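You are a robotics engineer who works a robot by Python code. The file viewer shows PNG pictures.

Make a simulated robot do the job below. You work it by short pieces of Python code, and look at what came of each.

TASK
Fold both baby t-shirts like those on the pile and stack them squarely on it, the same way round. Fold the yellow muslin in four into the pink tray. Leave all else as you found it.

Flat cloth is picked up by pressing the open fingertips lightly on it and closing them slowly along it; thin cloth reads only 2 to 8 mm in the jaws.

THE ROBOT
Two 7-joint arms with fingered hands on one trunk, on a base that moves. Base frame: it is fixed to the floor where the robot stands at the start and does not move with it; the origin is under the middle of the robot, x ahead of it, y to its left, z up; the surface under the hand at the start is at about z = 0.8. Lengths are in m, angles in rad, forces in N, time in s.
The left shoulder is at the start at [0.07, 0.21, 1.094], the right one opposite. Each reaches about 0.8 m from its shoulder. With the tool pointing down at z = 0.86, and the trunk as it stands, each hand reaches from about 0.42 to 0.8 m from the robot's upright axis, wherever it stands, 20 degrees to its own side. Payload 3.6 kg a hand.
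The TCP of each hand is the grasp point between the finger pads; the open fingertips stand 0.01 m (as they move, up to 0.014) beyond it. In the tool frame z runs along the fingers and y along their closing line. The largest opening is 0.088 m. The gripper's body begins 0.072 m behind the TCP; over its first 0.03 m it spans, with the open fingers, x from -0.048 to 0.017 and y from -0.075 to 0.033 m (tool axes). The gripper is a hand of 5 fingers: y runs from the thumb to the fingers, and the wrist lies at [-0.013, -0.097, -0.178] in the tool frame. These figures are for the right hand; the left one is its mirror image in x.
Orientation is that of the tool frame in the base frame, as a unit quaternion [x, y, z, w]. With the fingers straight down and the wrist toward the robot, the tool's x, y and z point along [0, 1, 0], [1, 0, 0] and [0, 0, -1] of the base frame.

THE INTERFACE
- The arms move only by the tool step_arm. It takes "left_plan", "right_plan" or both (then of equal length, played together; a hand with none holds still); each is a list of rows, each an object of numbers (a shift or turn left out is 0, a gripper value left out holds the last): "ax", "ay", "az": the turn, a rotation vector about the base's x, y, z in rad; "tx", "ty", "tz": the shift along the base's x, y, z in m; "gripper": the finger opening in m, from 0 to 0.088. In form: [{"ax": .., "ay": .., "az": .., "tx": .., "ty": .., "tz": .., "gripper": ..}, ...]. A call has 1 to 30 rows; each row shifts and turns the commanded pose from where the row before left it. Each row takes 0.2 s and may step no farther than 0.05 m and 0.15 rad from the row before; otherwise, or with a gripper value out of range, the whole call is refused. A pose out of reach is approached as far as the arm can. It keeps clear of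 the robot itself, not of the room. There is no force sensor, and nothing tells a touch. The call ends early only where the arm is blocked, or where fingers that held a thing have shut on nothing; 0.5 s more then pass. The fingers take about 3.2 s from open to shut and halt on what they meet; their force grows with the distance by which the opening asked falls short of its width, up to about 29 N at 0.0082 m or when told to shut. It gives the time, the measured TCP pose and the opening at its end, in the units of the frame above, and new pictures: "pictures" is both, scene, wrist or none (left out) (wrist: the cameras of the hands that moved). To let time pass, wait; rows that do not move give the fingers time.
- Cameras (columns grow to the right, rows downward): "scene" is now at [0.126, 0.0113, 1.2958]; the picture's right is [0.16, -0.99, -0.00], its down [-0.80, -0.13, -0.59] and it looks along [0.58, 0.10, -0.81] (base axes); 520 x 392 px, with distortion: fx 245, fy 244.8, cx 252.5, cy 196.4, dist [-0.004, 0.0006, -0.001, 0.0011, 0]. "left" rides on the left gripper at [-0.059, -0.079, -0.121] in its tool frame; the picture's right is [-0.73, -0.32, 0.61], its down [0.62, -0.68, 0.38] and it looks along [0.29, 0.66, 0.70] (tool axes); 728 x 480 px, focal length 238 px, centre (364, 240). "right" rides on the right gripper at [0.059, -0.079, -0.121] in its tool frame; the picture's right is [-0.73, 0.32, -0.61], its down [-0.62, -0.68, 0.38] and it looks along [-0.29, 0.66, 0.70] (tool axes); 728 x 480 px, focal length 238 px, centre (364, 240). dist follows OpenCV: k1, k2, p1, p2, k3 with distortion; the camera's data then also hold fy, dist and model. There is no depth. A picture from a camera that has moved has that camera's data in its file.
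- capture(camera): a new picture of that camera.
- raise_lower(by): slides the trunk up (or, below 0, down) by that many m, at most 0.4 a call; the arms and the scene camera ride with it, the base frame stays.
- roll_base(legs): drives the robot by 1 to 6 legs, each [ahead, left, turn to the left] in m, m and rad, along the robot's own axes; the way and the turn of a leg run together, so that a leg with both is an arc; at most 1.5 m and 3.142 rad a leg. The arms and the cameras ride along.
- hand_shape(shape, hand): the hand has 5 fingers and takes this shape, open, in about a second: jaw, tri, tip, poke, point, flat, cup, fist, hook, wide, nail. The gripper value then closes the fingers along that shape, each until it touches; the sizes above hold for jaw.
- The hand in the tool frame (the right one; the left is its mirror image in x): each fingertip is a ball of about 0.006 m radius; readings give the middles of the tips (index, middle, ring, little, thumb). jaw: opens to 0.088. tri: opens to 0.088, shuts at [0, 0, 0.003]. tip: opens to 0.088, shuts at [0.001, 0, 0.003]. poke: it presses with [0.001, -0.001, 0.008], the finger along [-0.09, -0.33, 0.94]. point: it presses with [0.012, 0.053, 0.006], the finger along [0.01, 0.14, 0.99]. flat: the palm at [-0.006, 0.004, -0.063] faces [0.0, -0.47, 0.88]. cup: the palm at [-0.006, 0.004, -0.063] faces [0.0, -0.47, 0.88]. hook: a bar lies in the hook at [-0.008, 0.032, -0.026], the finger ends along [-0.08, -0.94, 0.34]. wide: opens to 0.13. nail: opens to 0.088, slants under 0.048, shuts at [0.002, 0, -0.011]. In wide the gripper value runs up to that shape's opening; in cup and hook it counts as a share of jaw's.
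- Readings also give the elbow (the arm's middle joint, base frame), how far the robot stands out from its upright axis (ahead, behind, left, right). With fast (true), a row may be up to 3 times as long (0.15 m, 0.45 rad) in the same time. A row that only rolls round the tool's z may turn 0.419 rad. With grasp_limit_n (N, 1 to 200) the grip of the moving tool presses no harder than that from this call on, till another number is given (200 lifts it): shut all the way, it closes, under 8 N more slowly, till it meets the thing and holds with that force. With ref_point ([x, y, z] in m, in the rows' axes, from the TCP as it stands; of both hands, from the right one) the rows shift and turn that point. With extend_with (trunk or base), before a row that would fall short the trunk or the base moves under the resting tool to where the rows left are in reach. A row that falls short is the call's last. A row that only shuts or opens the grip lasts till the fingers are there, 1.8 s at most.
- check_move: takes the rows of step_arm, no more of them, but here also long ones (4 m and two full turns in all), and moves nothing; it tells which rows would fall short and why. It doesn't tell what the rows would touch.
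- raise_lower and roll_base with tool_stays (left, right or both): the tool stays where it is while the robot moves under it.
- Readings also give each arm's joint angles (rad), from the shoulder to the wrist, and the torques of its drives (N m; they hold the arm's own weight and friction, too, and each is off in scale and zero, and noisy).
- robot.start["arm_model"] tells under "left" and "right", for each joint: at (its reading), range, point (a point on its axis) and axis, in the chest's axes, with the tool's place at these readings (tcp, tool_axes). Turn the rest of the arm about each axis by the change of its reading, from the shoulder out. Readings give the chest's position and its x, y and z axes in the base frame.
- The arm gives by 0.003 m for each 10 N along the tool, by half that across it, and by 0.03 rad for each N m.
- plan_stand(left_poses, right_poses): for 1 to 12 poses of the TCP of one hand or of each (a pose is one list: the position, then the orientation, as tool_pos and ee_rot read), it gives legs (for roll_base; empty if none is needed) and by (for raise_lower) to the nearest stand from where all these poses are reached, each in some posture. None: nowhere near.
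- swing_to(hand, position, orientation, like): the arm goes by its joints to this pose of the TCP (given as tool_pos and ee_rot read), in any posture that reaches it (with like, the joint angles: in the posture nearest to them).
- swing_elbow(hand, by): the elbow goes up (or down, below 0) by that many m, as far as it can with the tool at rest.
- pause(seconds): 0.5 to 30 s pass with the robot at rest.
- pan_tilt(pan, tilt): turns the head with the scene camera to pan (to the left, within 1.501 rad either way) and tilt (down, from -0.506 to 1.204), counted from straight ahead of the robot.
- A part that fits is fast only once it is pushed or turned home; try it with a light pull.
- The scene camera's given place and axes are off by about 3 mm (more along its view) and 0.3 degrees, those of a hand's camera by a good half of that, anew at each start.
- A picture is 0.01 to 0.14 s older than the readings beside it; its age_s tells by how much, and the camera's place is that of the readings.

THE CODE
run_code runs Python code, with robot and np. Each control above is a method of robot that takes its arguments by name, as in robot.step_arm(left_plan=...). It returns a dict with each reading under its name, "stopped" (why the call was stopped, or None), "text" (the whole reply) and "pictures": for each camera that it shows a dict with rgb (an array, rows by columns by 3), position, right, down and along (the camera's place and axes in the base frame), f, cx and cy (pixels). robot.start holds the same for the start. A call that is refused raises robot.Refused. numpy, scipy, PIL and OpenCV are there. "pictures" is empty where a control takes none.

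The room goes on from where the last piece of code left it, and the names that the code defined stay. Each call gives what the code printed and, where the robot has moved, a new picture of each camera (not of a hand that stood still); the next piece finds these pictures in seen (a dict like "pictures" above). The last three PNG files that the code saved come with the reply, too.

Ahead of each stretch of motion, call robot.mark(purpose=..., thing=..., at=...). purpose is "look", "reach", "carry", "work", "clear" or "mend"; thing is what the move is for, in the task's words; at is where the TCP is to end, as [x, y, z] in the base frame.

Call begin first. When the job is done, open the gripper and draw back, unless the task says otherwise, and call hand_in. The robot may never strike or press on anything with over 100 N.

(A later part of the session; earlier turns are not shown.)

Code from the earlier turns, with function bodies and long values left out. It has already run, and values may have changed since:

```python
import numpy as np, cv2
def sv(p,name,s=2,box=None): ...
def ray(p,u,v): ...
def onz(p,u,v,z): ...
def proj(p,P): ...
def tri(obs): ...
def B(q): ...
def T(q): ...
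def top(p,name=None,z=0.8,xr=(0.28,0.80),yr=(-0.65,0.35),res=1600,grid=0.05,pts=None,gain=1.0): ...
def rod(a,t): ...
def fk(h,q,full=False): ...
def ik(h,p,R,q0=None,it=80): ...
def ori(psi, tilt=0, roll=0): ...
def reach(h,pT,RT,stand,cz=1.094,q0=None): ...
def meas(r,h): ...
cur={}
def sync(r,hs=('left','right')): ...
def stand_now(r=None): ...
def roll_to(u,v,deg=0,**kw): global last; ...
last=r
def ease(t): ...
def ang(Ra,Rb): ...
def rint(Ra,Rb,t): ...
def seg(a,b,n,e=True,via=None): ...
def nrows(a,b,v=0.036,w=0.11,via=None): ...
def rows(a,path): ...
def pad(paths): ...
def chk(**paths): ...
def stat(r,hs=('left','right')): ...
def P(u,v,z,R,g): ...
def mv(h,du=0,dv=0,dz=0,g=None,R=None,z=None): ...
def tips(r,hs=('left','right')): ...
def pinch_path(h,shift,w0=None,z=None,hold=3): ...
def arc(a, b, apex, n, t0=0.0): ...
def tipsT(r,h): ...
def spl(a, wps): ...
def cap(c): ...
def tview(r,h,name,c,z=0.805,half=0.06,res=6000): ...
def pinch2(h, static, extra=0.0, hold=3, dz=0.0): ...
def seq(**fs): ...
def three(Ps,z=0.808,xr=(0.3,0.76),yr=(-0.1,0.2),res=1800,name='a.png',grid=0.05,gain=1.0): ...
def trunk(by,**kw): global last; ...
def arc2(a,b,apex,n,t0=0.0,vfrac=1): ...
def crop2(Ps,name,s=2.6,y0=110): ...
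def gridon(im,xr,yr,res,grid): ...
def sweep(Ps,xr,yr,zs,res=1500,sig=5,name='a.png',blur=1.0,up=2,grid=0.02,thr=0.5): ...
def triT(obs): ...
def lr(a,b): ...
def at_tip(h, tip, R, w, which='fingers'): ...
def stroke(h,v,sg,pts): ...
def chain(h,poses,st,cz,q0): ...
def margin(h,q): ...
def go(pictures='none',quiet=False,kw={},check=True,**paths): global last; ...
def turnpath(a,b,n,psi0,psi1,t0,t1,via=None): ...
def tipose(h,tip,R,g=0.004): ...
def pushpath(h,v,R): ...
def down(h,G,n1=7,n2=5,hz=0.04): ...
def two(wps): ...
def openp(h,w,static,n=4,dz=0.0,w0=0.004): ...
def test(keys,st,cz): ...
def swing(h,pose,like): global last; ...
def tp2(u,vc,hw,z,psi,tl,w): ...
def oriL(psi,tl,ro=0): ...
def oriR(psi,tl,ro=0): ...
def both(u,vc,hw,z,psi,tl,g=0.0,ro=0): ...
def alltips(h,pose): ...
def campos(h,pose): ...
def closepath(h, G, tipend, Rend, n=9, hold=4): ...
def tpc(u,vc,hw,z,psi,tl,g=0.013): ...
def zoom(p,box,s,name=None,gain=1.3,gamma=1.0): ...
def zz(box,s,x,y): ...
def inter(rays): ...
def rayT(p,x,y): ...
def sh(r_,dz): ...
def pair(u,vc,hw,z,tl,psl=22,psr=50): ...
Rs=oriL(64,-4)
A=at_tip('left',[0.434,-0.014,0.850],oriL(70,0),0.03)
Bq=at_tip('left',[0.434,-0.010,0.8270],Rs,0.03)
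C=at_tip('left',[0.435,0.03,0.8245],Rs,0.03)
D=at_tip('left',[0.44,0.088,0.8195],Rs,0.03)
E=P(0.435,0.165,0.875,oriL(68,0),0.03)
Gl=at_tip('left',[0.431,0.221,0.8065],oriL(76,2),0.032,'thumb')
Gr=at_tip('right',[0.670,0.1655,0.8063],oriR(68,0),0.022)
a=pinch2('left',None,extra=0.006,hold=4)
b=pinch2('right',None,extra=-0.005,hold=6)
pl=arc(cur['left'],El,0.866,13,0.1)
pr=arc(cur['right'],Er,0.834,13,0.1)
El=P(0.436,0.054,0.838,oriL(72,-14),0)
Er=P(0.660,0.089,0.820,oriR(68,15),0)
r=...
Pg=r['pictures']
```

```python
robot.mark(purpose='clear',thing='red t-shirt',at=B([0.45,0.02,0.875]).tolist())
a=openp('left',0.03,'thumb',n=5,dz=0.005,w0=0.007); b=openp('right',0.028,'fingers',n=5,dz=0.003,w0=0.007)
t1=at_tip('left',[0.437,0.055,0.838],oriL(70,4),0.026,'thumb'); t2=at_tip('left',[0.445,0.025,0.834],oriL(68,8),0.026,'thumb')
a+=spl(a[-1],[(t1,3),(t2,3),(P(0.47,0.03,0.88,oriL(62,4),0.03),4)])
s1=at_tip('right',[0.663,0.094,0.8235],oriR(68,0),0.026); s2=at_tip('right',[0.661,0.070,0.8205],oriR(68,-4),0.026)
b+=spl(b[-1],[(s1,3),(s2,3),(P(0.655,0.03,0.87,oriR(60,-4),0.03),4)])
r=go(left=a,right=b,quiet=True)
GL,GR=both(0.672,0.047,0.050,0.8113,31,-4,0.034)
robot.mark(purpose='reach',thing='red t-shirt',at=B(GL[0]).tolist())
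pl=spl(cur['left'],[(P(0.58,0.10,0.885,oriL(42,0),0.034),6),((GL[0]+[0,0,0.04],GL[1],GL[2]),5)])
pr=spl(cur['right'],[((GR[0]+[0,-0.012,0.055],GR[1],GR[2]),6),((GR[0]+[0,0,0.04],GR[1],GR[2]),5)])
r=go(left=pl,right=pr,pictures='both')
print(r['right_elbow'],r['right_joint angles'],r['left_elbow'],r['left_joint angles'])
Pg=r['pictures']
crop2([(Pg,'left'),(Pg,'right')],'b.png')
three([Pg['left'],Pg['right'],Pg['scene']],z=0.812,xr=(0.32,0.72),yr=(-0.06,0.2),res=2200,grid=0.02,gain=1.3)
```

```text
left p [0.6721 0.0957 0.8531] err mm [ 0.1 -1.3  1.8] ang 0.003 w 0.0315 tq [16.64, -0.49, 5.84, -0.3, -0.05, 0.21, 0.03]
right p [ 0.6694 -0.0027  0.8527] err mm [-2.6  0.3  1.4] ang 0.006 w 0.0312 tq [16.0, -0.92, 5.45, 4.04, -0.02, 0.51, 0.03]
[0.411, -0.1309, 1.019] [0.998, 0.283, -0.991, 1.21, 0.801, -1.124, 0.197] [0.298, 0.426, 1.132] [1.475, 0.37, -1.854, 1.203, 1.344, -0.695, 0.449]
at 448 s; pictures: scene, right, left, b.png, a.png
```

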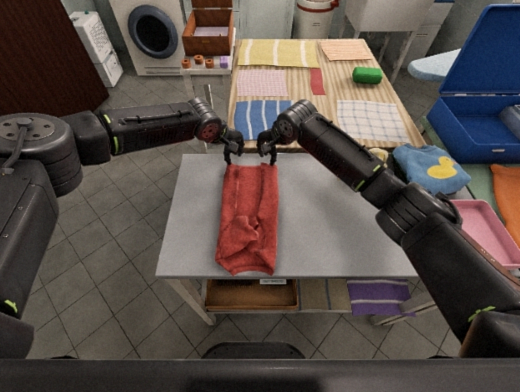

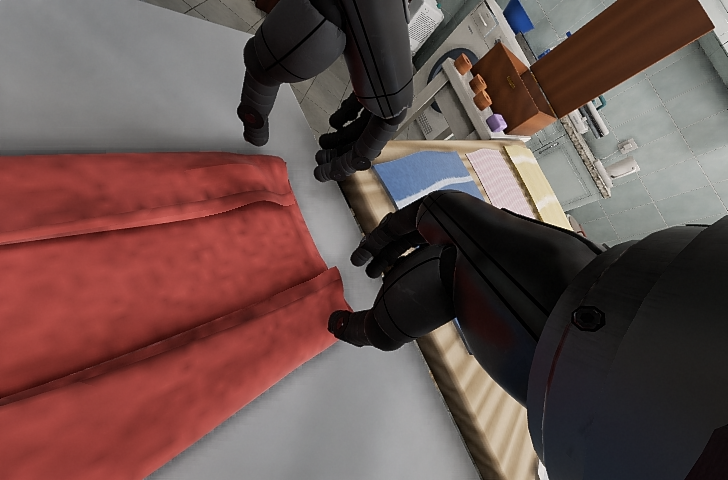

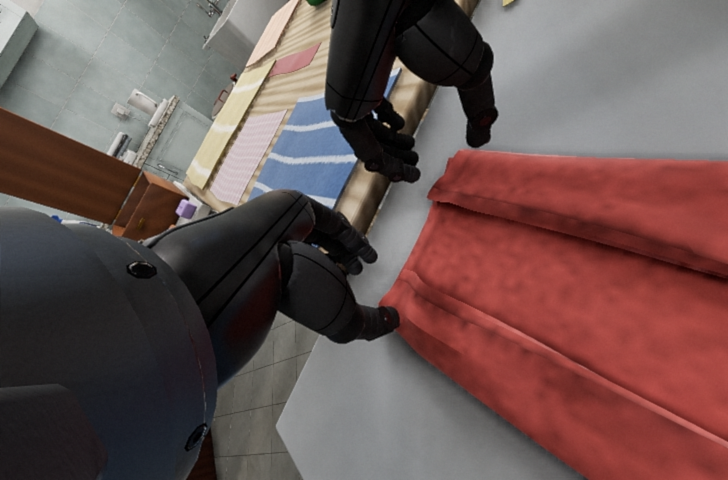

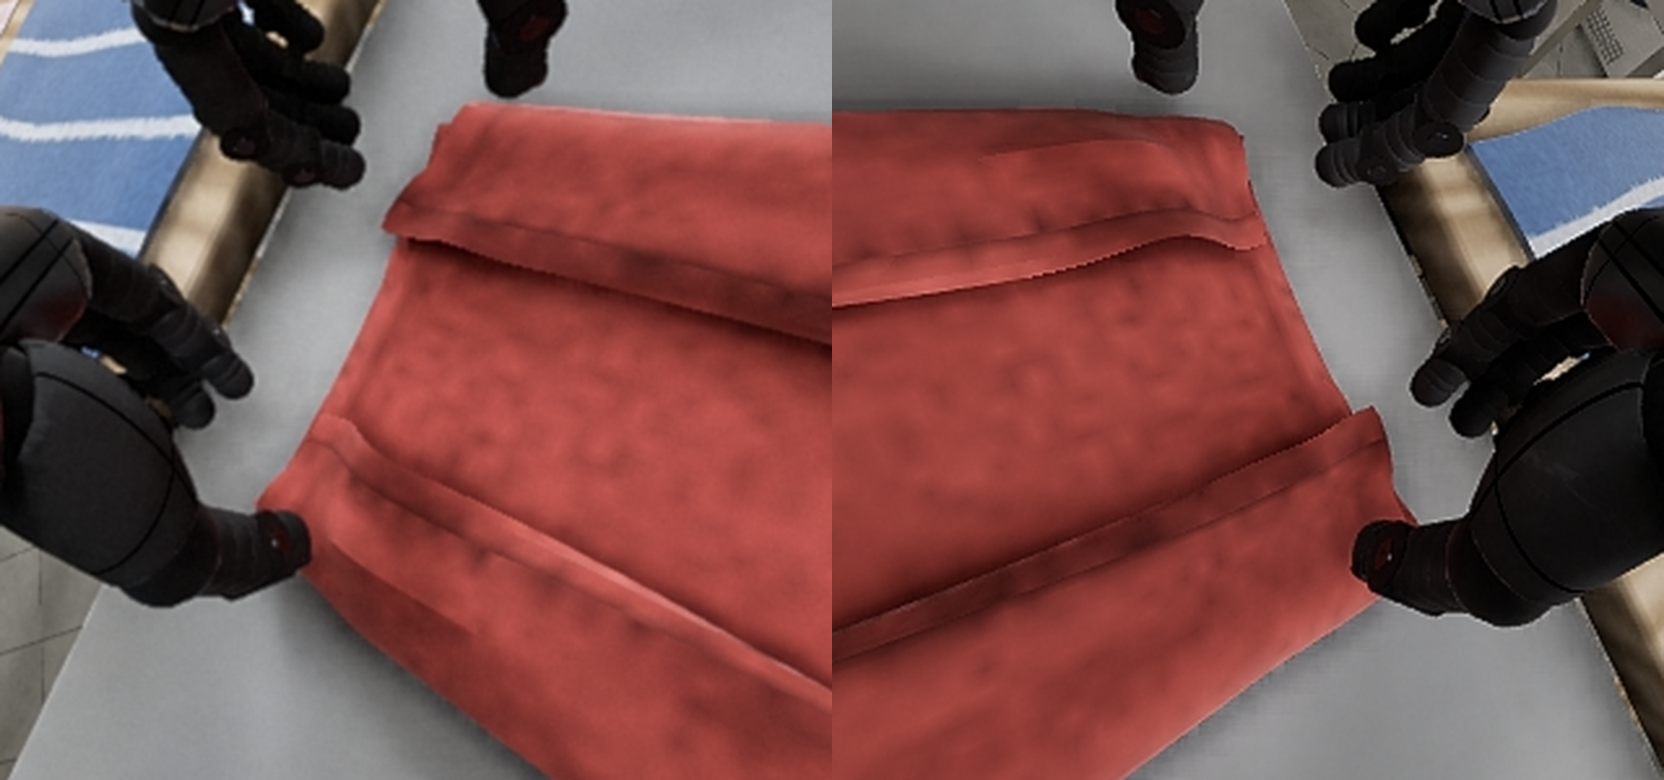

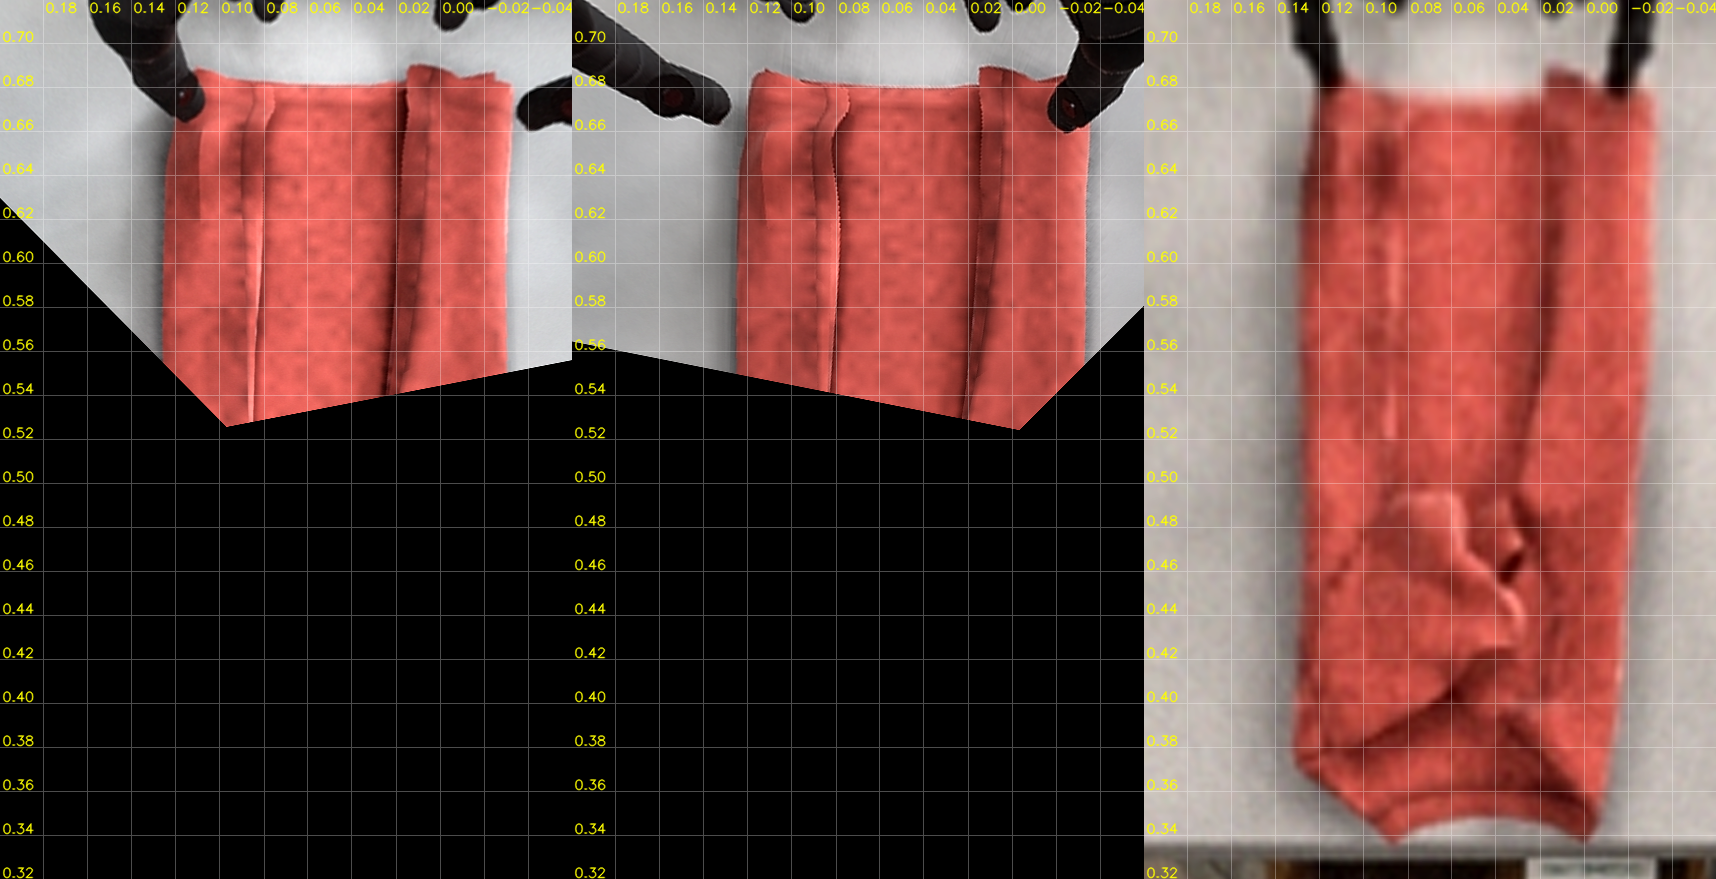

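```python
GL,GR=both(0.675,0.0455,0.050,0.8108,31,-4,0.034)
GR=(GR[0]+[0.002,0,-0.0004],GR[1],GR[2]); GL=(GL[0]+[0,0.001,-0.0004],GL[1],GL[2])
k2=[(GL,GR),both(0.605,0.048,0.055,0.895,31,3),both(0.49,0.05,0.055,0.925,31,12),both(0.40,0.05,0.055,0.86,33,21),both(0.39,0.05,0.055,0.836,34,20),tp2(0.361,0.052,0.050,0.828,40,-12,0.026),tp2(0.370,0.052,0.050,0.860,40,-22,0.026)]
chk(left=[k[0] for k in k2],right=[k[1] for k in k2])
r=go(left=seg(cur['left'],GL,5),right=seg(cur['right'],GR,5))
print(tipsT(r,'left'));print(tipsT(r,'right'))
robot.mark(purpose='work',thing='red t-shirt',at=B([0.39,0.10,0.836]).tolist())
a=pinch2('left',None,extra=-0.011,hold=4); b=pinch2('right',None,extra=-0.011,hold=4)
r=go(left=a,right=b,kw=dict(grasp_limit_n=10))
hw=(cur['left'][0][1]-cur['right'][0][1])/2; print(hw)
pp=two([(both(0.650,0.046,hw,0.85,31,0),4),(both(0.607,0.047,hw,0.895,31,3),4)])
r=go(**pp,pictures='both')
crop2([(r['pictures'],'left'),(r['pictures'],'right')],'b.png')
```

```text
every row is in reach
left fingertips at the last pose, as now bent (base frame): [[0.332, 0.184, 0.859], [0.338, 0.198, 0.859], [0.345, 0.209, 0.863], [0.355, 0.219, 0.872], [0.296, 0.207, 0.877]]
right fingertips at the last pose, as now bent (base frame): [[0.352, 0.102, 0.859], [0.364, 0.094, 0.86], [0.376, 0.087, 0.862], [0.389, 0.084, 0.871], [0.331, 0.065, 0.877]]
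left p [0.6751 0.0957 0.812 ] err mm [ 0.1 -0.8  1.6] ang 0.003 w 0.0315 tq [15.2, -0.29, 4.85, 0.07, -0.1, 0.34, 0.05]
right p [ 0.6747 -0.0041  0.8123] err mm [-2.3  0.4  1.9] ang 0.004 w 0.0315 tq [15.76, -1.71, 4.85, 3.81, 0.06, 0.49, 0.0]
[[0.6919 0.0799 0.8064]
 [0.6994 0.0929 0.8065]
 [0.7074 0.1034 0.8108]
 [0.714  0.1146 0.8203]
 [0.6539 0.1079 0.8105]]
[[ 6.919e-01  1.200e-02  8.068e-01]
 [ 6.995e-01 -6.000e-04  8.078e-01]
 [ 7.068e-01 -1.310e-02  8.098e-01]
 [ 7.153e-01 -2.150e-02  8.211e-01]
 [ 6.545e-01 -1.630e-02  8.117e-01]]
left p [0.666  0.1009 0.812 ] err mm [ 0.5 -1.2  1.6] ang 0.006 w 0.0103 tq [15.03, 1.17, 4.33, -0.11, -0.18, -0.12, -0.02]
right p [ 0.6654 -0.0094  0.8116] err mm [-2.2  0.7  1.2] ang 0.005 w 0.0141 tq [15.22, -1.04, 5.05, 3.63, -0.1, 0.24, 0.0]
0.056165418824010604
left p [0.6075 0.1021 0.8964] err mm [ 0.5 -1.   1.4] ang 0.005 w 0.0081 tq [13.98, 0.03, 6.19, 0.04, -0.36, 0.13, 0.05]
right p [ 0.6048 -0.0087  0.8963] err mm [-2.2  0.5  1.3] ang 0.006 w 0.0139 tq [14.45, -0.55, 6.33, 3.5, -0.11, 0.37, 0.01]
at 455 s; pictures: scene, right, left, b.png
```

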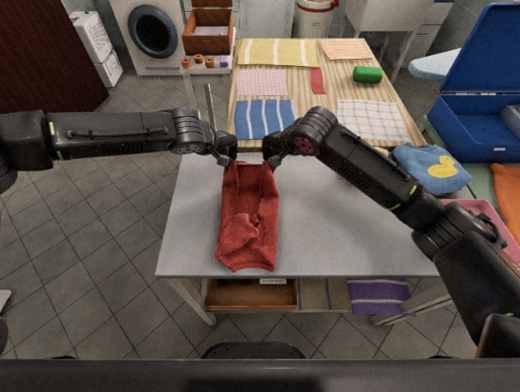

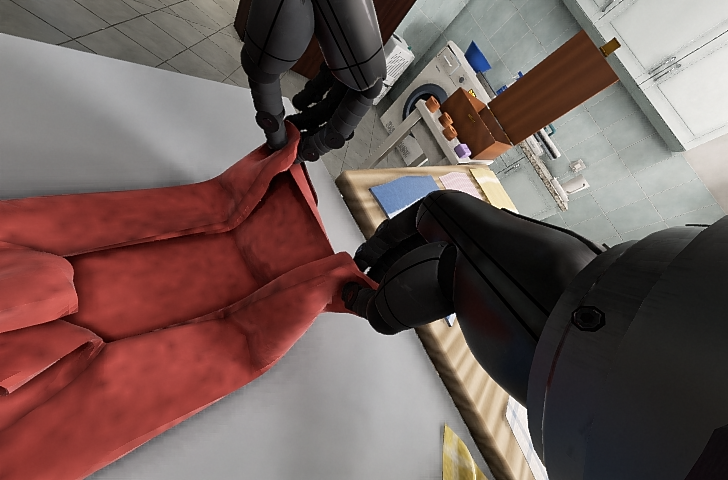

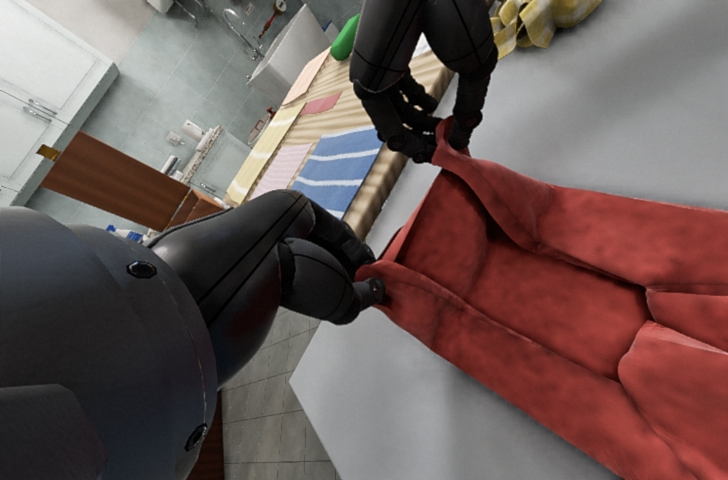

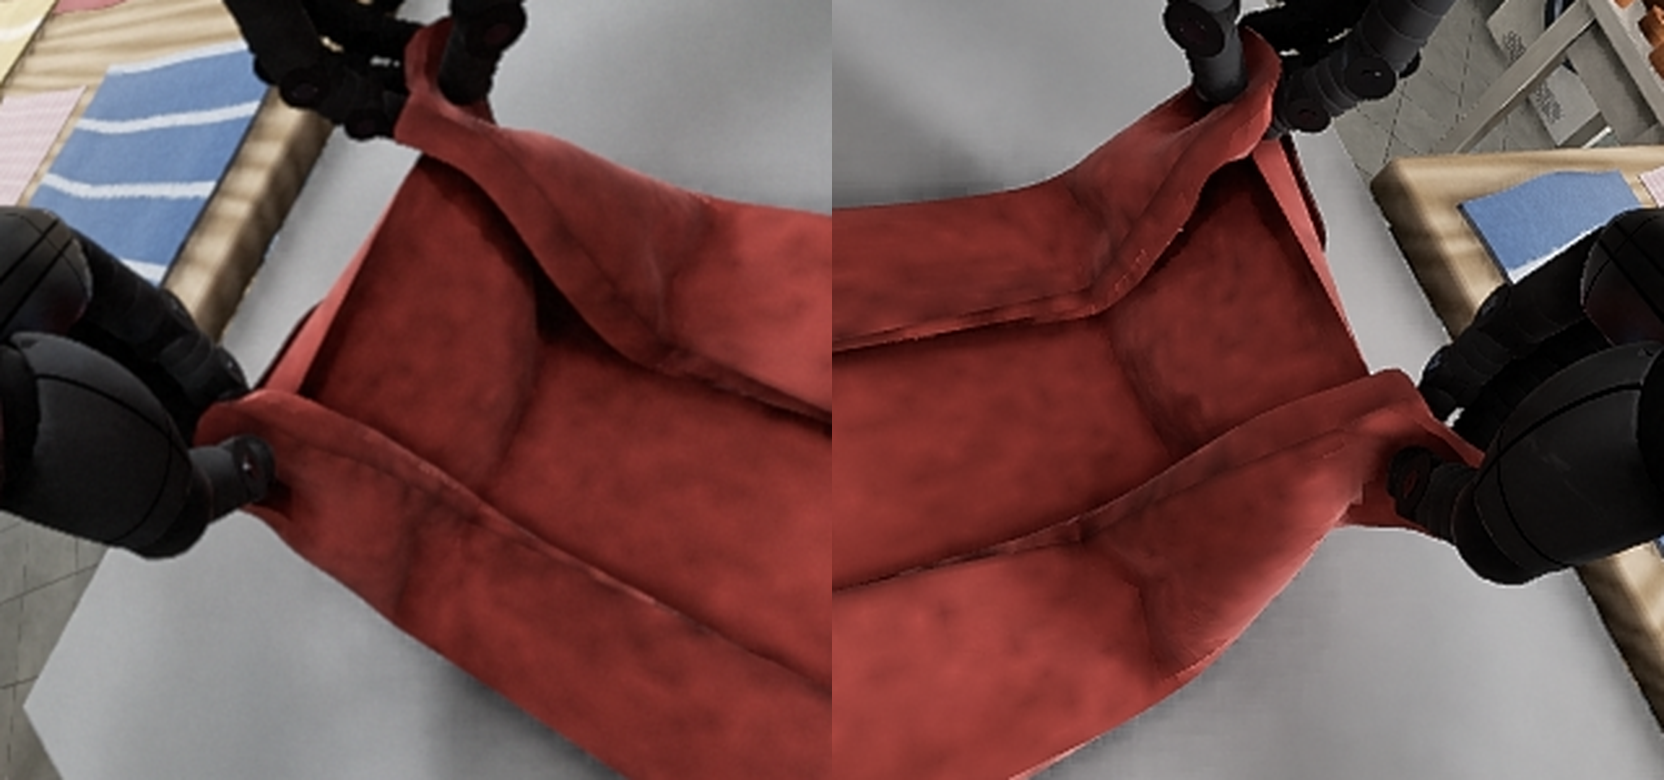

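```python
pp=two([(both(0.555,0.048,hw,0.922,31,7),3),(both(0.49,0.049,hw,0.925,31,12),4),(both(0.435,0.05,hw,0.897,32,17),4),(both(0.402,0.05,hw,0.862,33,21),4),(both(0.392,0.05,hw,0.838,34,20),3)])
r=go(**pp,pictures='both')
print(r['right_elbow'])
crop2([(r['pictures'],'left'),(r['pictures'],'right')],'b.png')
three([r['pictures']['left'],r['pictures']['right'],r['pictures']['scene']],z=0.82,xr=(0.30,0.60),yr=(-0.06,0.16),res=2600,grid=0.02,gain=1.3)
```

```text
left p [0.3919 0.1051 0.84  ] err mm [-0.1 -1.   2. ] ang 0.004 w 0.0081 tq [7.51, 1.82, 3.66, 3.66, -0.61, -0.06, 0.06]
right p [ 0.3894 -0.0055  0.8397] err mm [-2.6  0.7  1.7] ang 0.004 w 0.0139 tq [5.54, 2.06, 4.11, 5.02, -0.39, 0.5, 0.05]
[0.271, -0.32, 0.955]
at 460 s; pictures: scene, right, left, b.png, a.png
```

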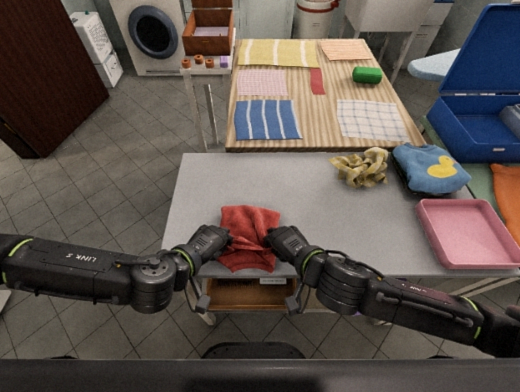

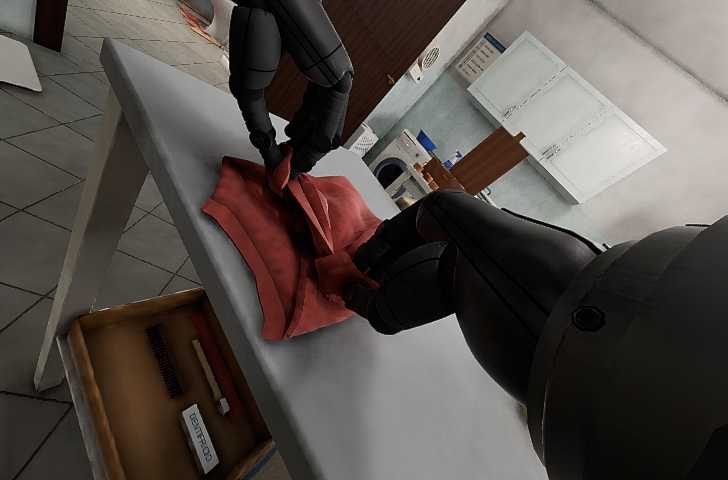

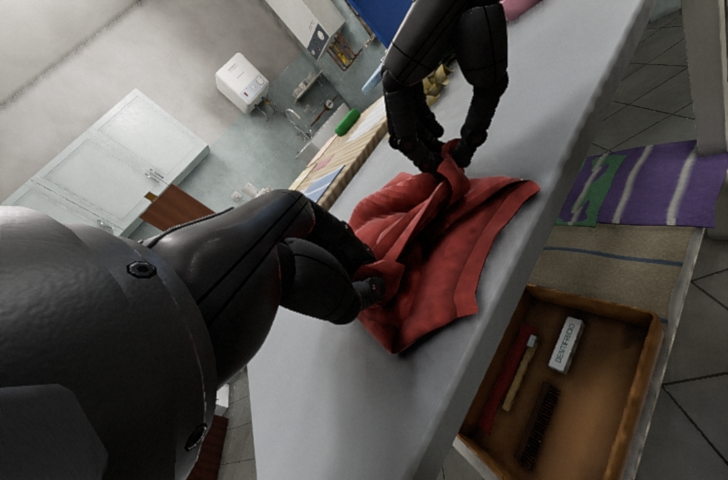

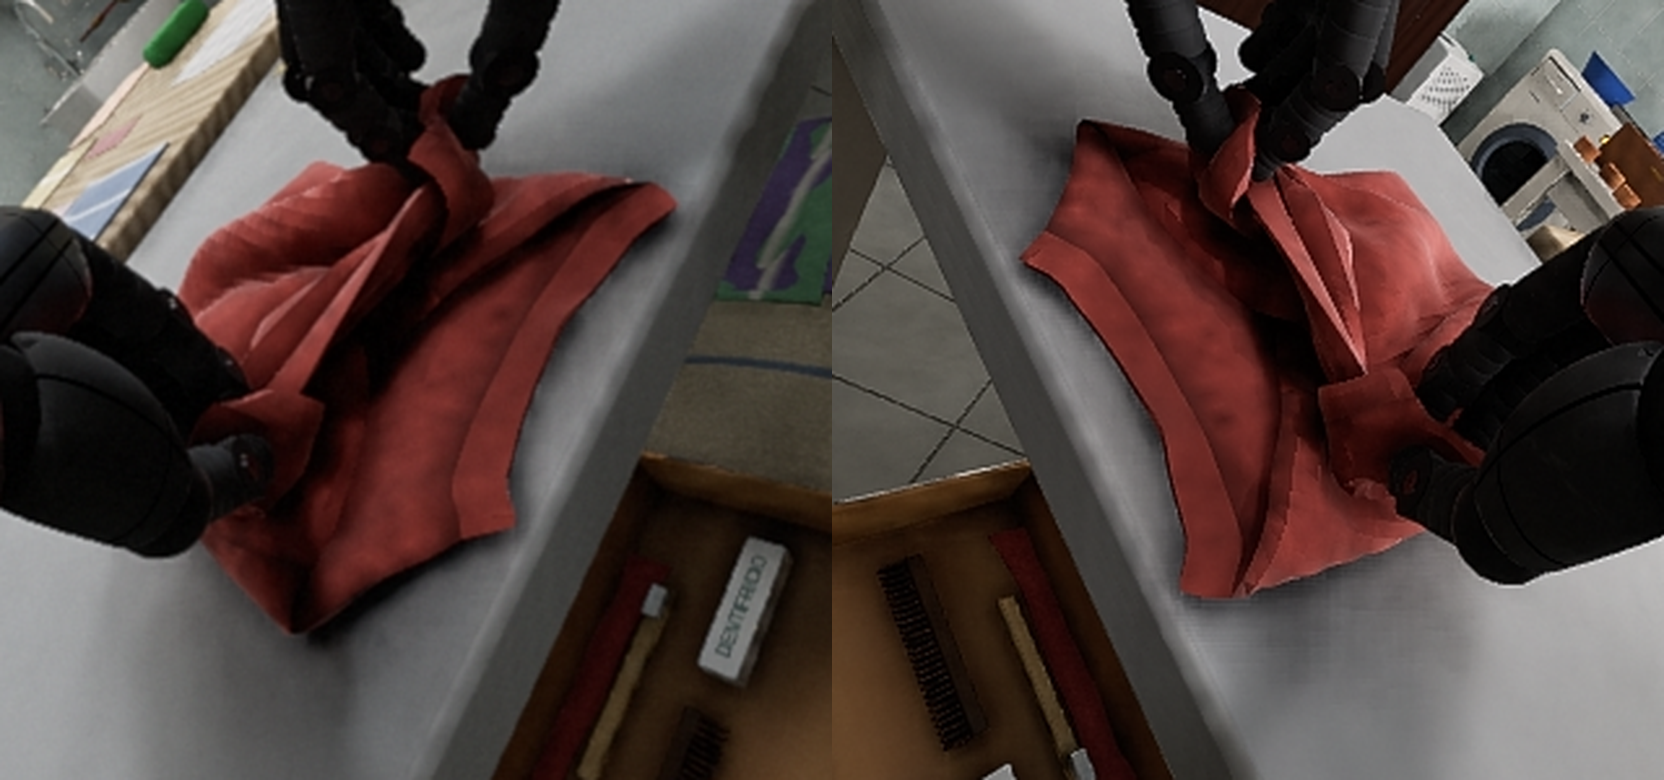

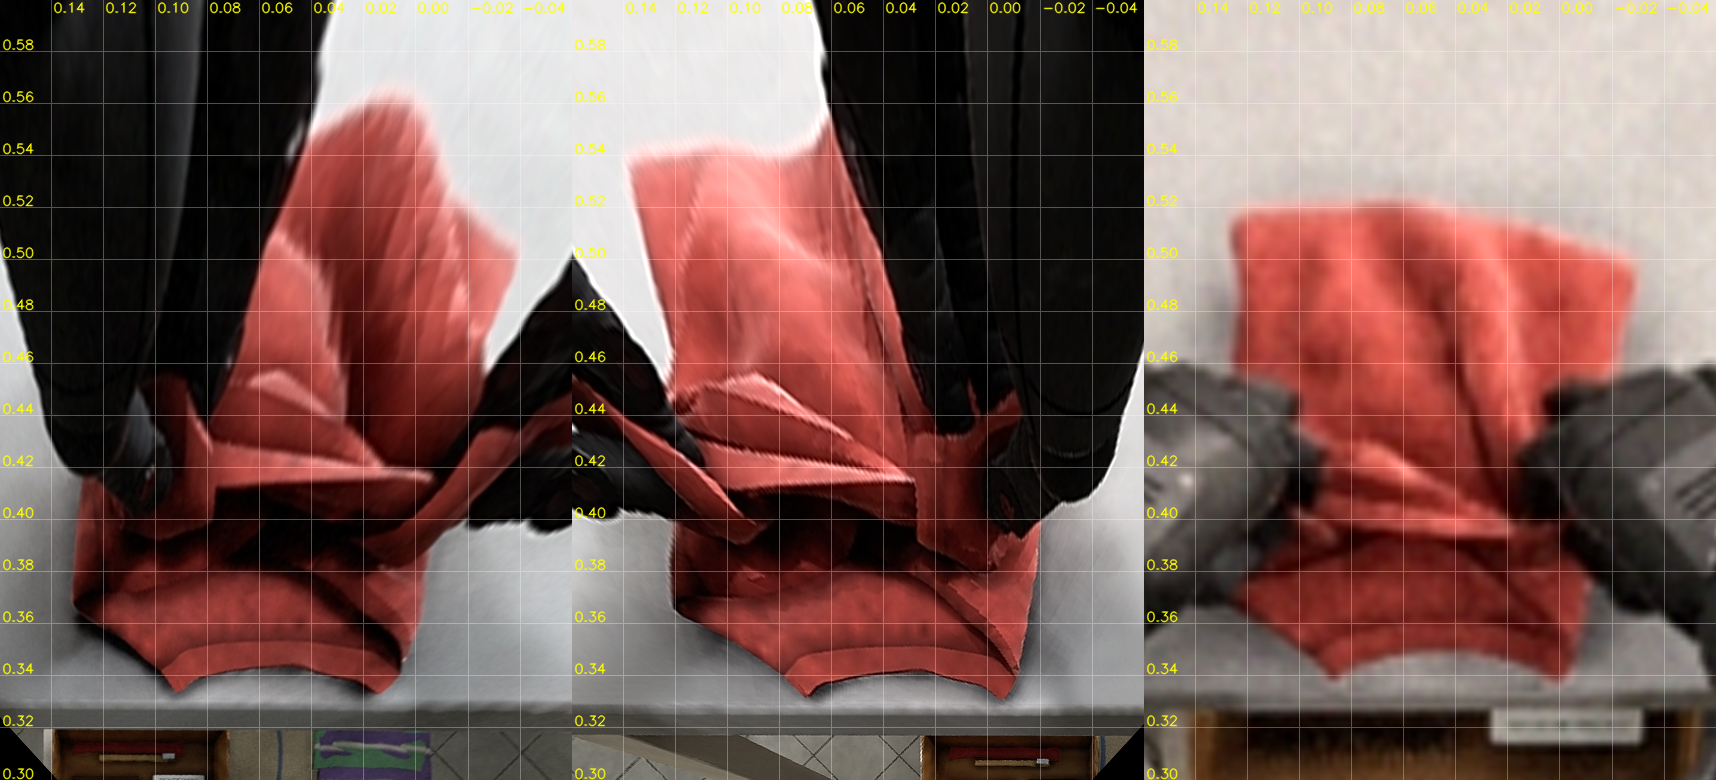

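```python
r=go(right=seg(cur['right'],mv('right',du=0.016,dz=-0.002),2))
robot.mark(purpose='clear',thing='red t-shirt',at=B([0.37,0.11,0.87]).tolist())
def tp3(u,du,vc,hw,z,psi,tl,w):
    a,b=tp2(u,vc,hw,z,psi,tl,w); return a,(b[0]+[du,0,0],b[1],b[2])
pp=two([(tp3(0.402,0.018,0.05,0.051,0.839,37,8,0.018),3),(tp3(0.400,0.017,0.05,0.051,0.837,38,0,0.028),3),(tp3(0.381,0.010,0.05,0.051,0.833,39,-5,0.028),3),(tp3(0.363,0.004,0.05,0.051,0.828,40,-12,0.028),3),(tp3(0.371,0.003,0.05,0.051,0.860,40,-22,0.028),3),(both(0.46,0.05,0.055,0.885,33,-12,0.045),7)])
r=go(**pp,pictures='both')
Pb=r['pictures']
three([Pb['left'],Pb['right'],Pb['scene']],z=0.82,xr=(0.30,0.60),yr=(-0.06,0.16),res=2600,grid=0.02,gain=1.2)
X,Y,Z,C=sweep([Pb['left'],Pb['right']],(0.34,0.54),(-0.05,0.15),np.arange(0.8,0.86,0.001),res=2000,sig=6,grid=0.02,name='b.png')
```

```text
right p [ 0.4058 -0.0058  0.8377] err mm [-2.2  0.3  1.7] ang 0.004 w 0.0139 tq [6.94, 1.99, 4.48, 4.92, -0.35, 0.36, 0.01]
left p [0.4604 0.1037 0.8869] err mm [ 0.4 -1.3  1.9] ang 0.005 w 0.0442 tq [11.45, 0.71, 5.56, 1.35, -0.32, 0.1, 0.05]
right p [ 0.4581 -0.0045  0.887 ] err mm [-1.9  0.5  2. ] ang 0.004 w 0.044 tq [12.15, -0.34, 6.64, 1.86, -0.26, 0.14, 0.05]
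at 466 s; pictures: scene, right, left, a.png, b.png
```

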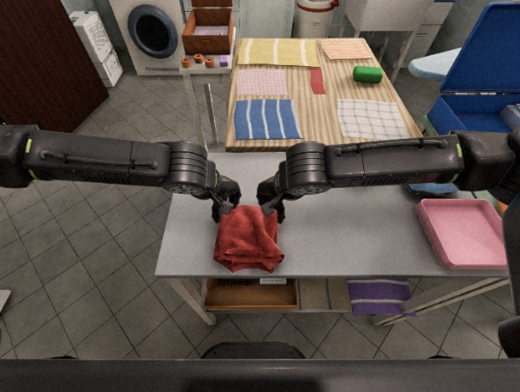

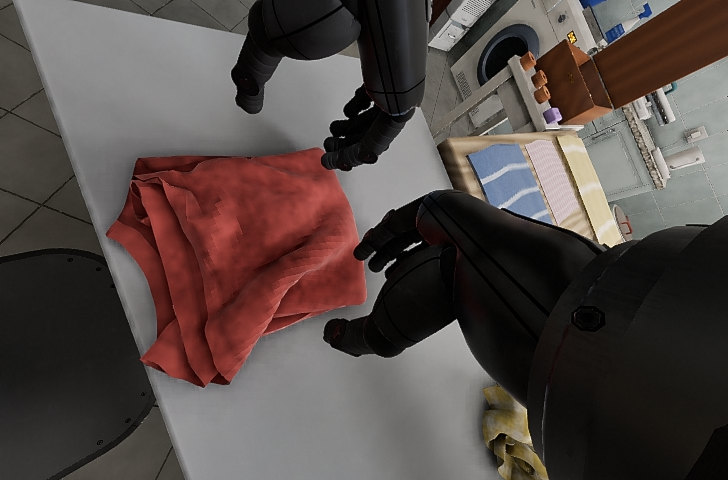

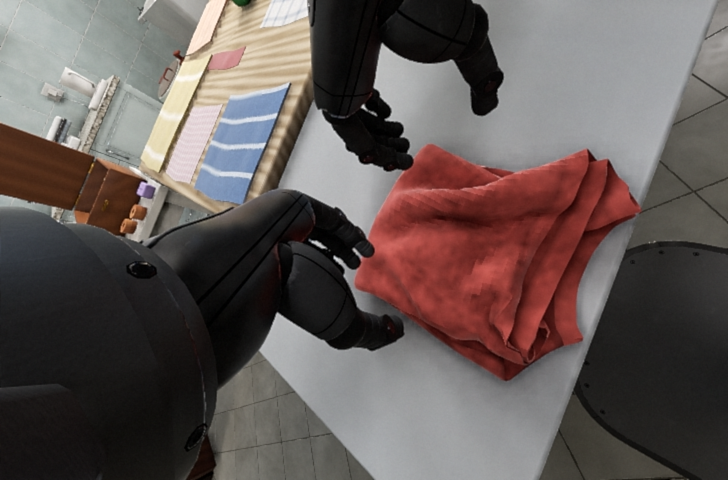

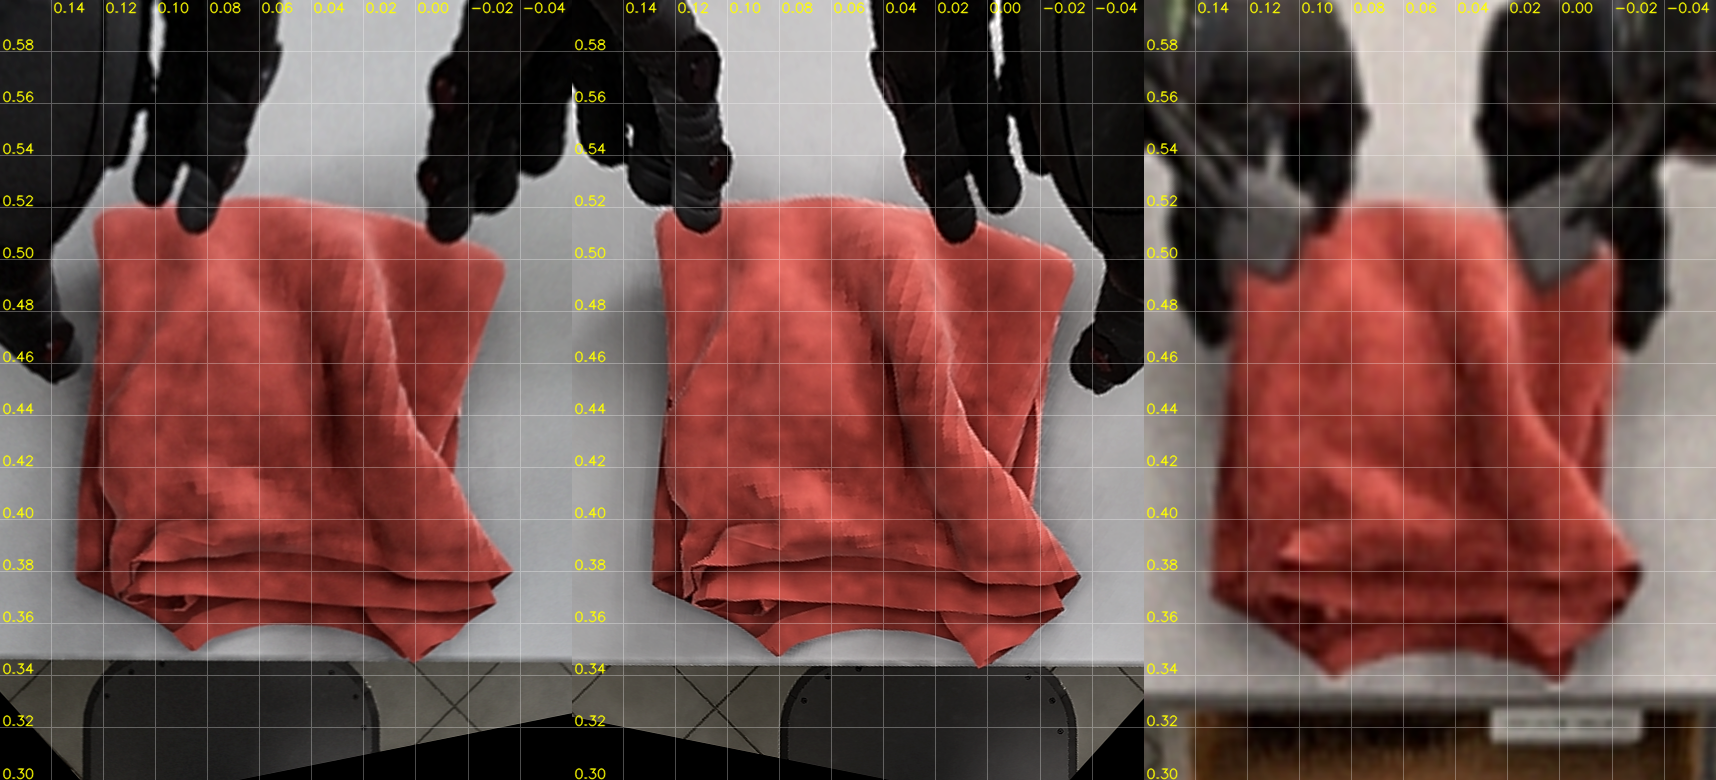

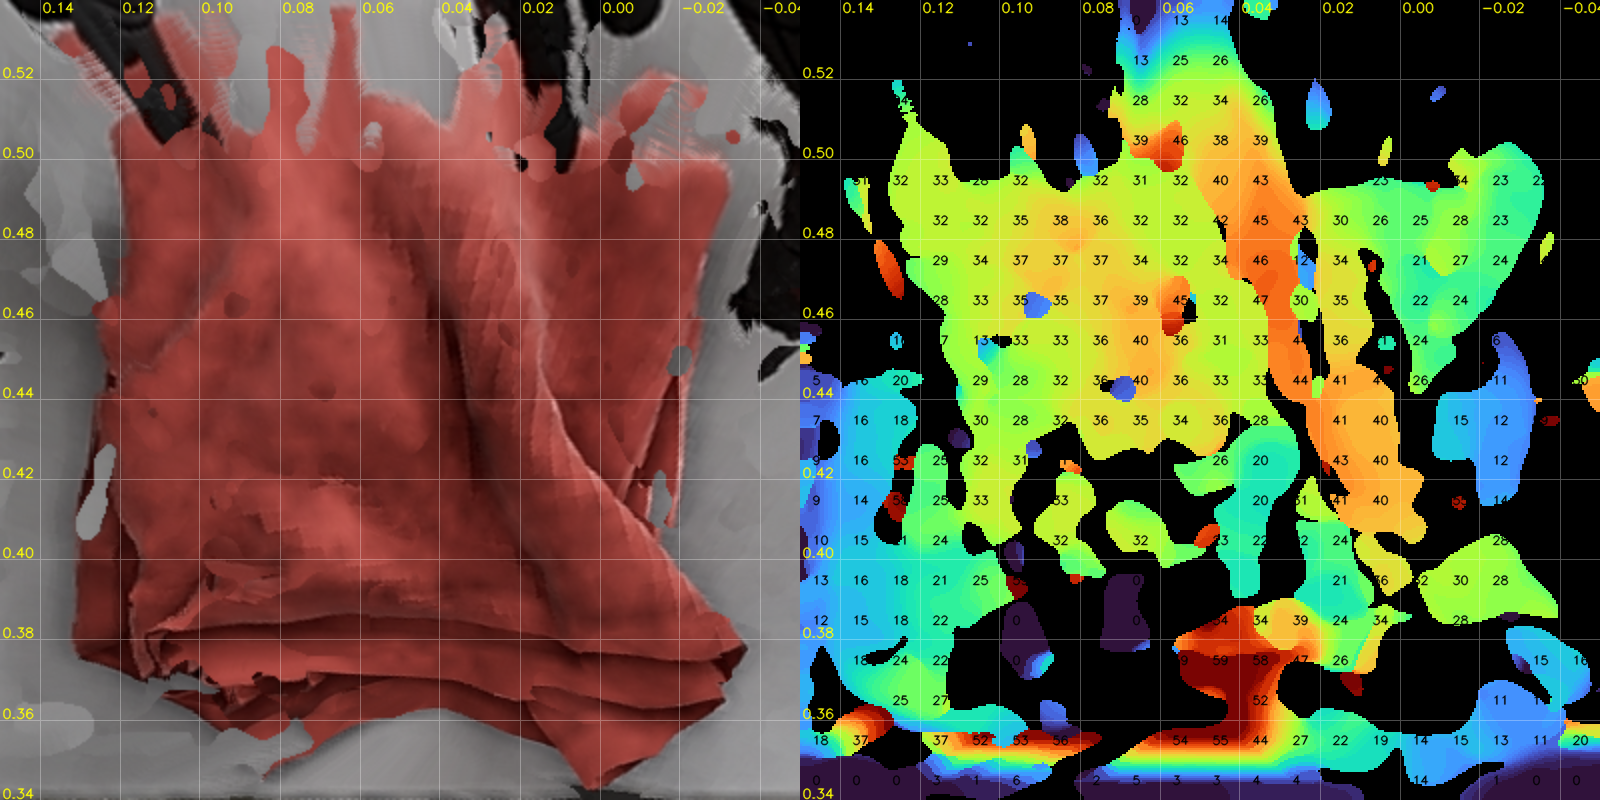

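```python
GL=at_tip('left',[0.531,0.086,0.8066],oriL(27,-15,9),0.046); GR=at_tip('right',[0.523,0.012,0.8066],oriR(27,-12,9),0.044)
print(alltips('left',GL),alltips('right',GR))
robot.mark(purpose='reach',thing='red t-shirt',at=B(GL[0]).tolist())
r=go(left=down('left',GL,5,5,0.04),right=down('right',GR,5,5,0.04))
cl=closepath('left',GL,[0.500,0.101,0.808],oriL(27,-24,9)); cr=closepath('right',GR,[0.492,-0.002,0.8078],oriR(27,-22,9))
r=go(left=cl,right=cr,kw=dict(grasp_limit_n=10))
hw=(cur['left'][0][1]-cur['right'][0][1])/2+0.001; print(hw,cur['left'][0],cur['right'][0])
robot.mark(purpose='carry',thing='red t-shirt',at=B([0.588,-0.405,0.89]).tolist())
def bo2(u,du,*a):
    l,r_=both(u,*a); return (l[0]+[du/2,0,0],l[1],l[2]),(r_[0]-[du/2,0,0],r_[1],r_[2])
pp=two([(bo2(0.482,0.007,0.05,hw,0.865,27,-14,0,7),4)])
r=go(**pp,pictures='both')
crop2([(r['pictures'],'left'),(r['pictures'],'right')],'b.png')
```

```text
[[0.5273 0.0802 0.8081]
 [0.5339 0.0923 0.8055]
 [0.5406 0.1049 0.8063]
 [0.5495 0.1169 0.8158]
 [0.4801 0.1099 0.823 ]] [[ 0.5192  0.0178  0.8081]
 [ 0.5259  0.0057  0.8055]
 [ 0.5326 -0.0069  0.8063]
 [ 0.5411 -0.0191  0.8159]
 [ 0.4732 -0.0113  0.8196]]
left p [0.5064 0.0956 0.819 ] err mm [ 0.3 -1.4  1.7] ang 0.005 w 0.0451 tq [12.65, 0.1, 5.65, 1.33, -0.23, 0.24, 0.06]
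right p [0.4965 0.0023 0.8179] err mm [-2.   1.1  2.3] ang 0.007 w 0.044 tq [12.59, -0.47, 6.34, 2.31, -0.17, 0.28, 0.08]
left p [0.4911 0.1019 0.8177] err mm [-0.4 -1.7  2.2] ang 0.002 w 0.0101 tq [13.12, 2.07, 4.38, 0.37, -0.32, -0.64, -0.09]
right p [ 0.4811 -0.0035  0.8172] err mm [-2.2  1.2  2.2] ang 0.003 w 0.0128 tq [12.94, 0.82, 5.44, 1.32, -0.11, -0.55, -0.09]
0.05517326020073809 [0.49154975 0.10361531 0.81546682] [ 0.48332229 -0.00473121  0.81495807]
left p [0.4856 0.1036 0.8663] err mm [ 0.1 -1.6  1.3] ang 0.003 w 0.0097 tq [12.45, 2.1, 5.37, 0.75, -0.44, -0.49, -0.02]
right p [ 0.4761 -0.0038  0.8664] err mm [-2.4  1.3  1.4] ang 0.005 w 0.0125 tq [13.45, 1.19, 6.43, 1.52, -0.14, -0.48, -0.12]
at 473 s; pictures: scene, right, left, b.png
```

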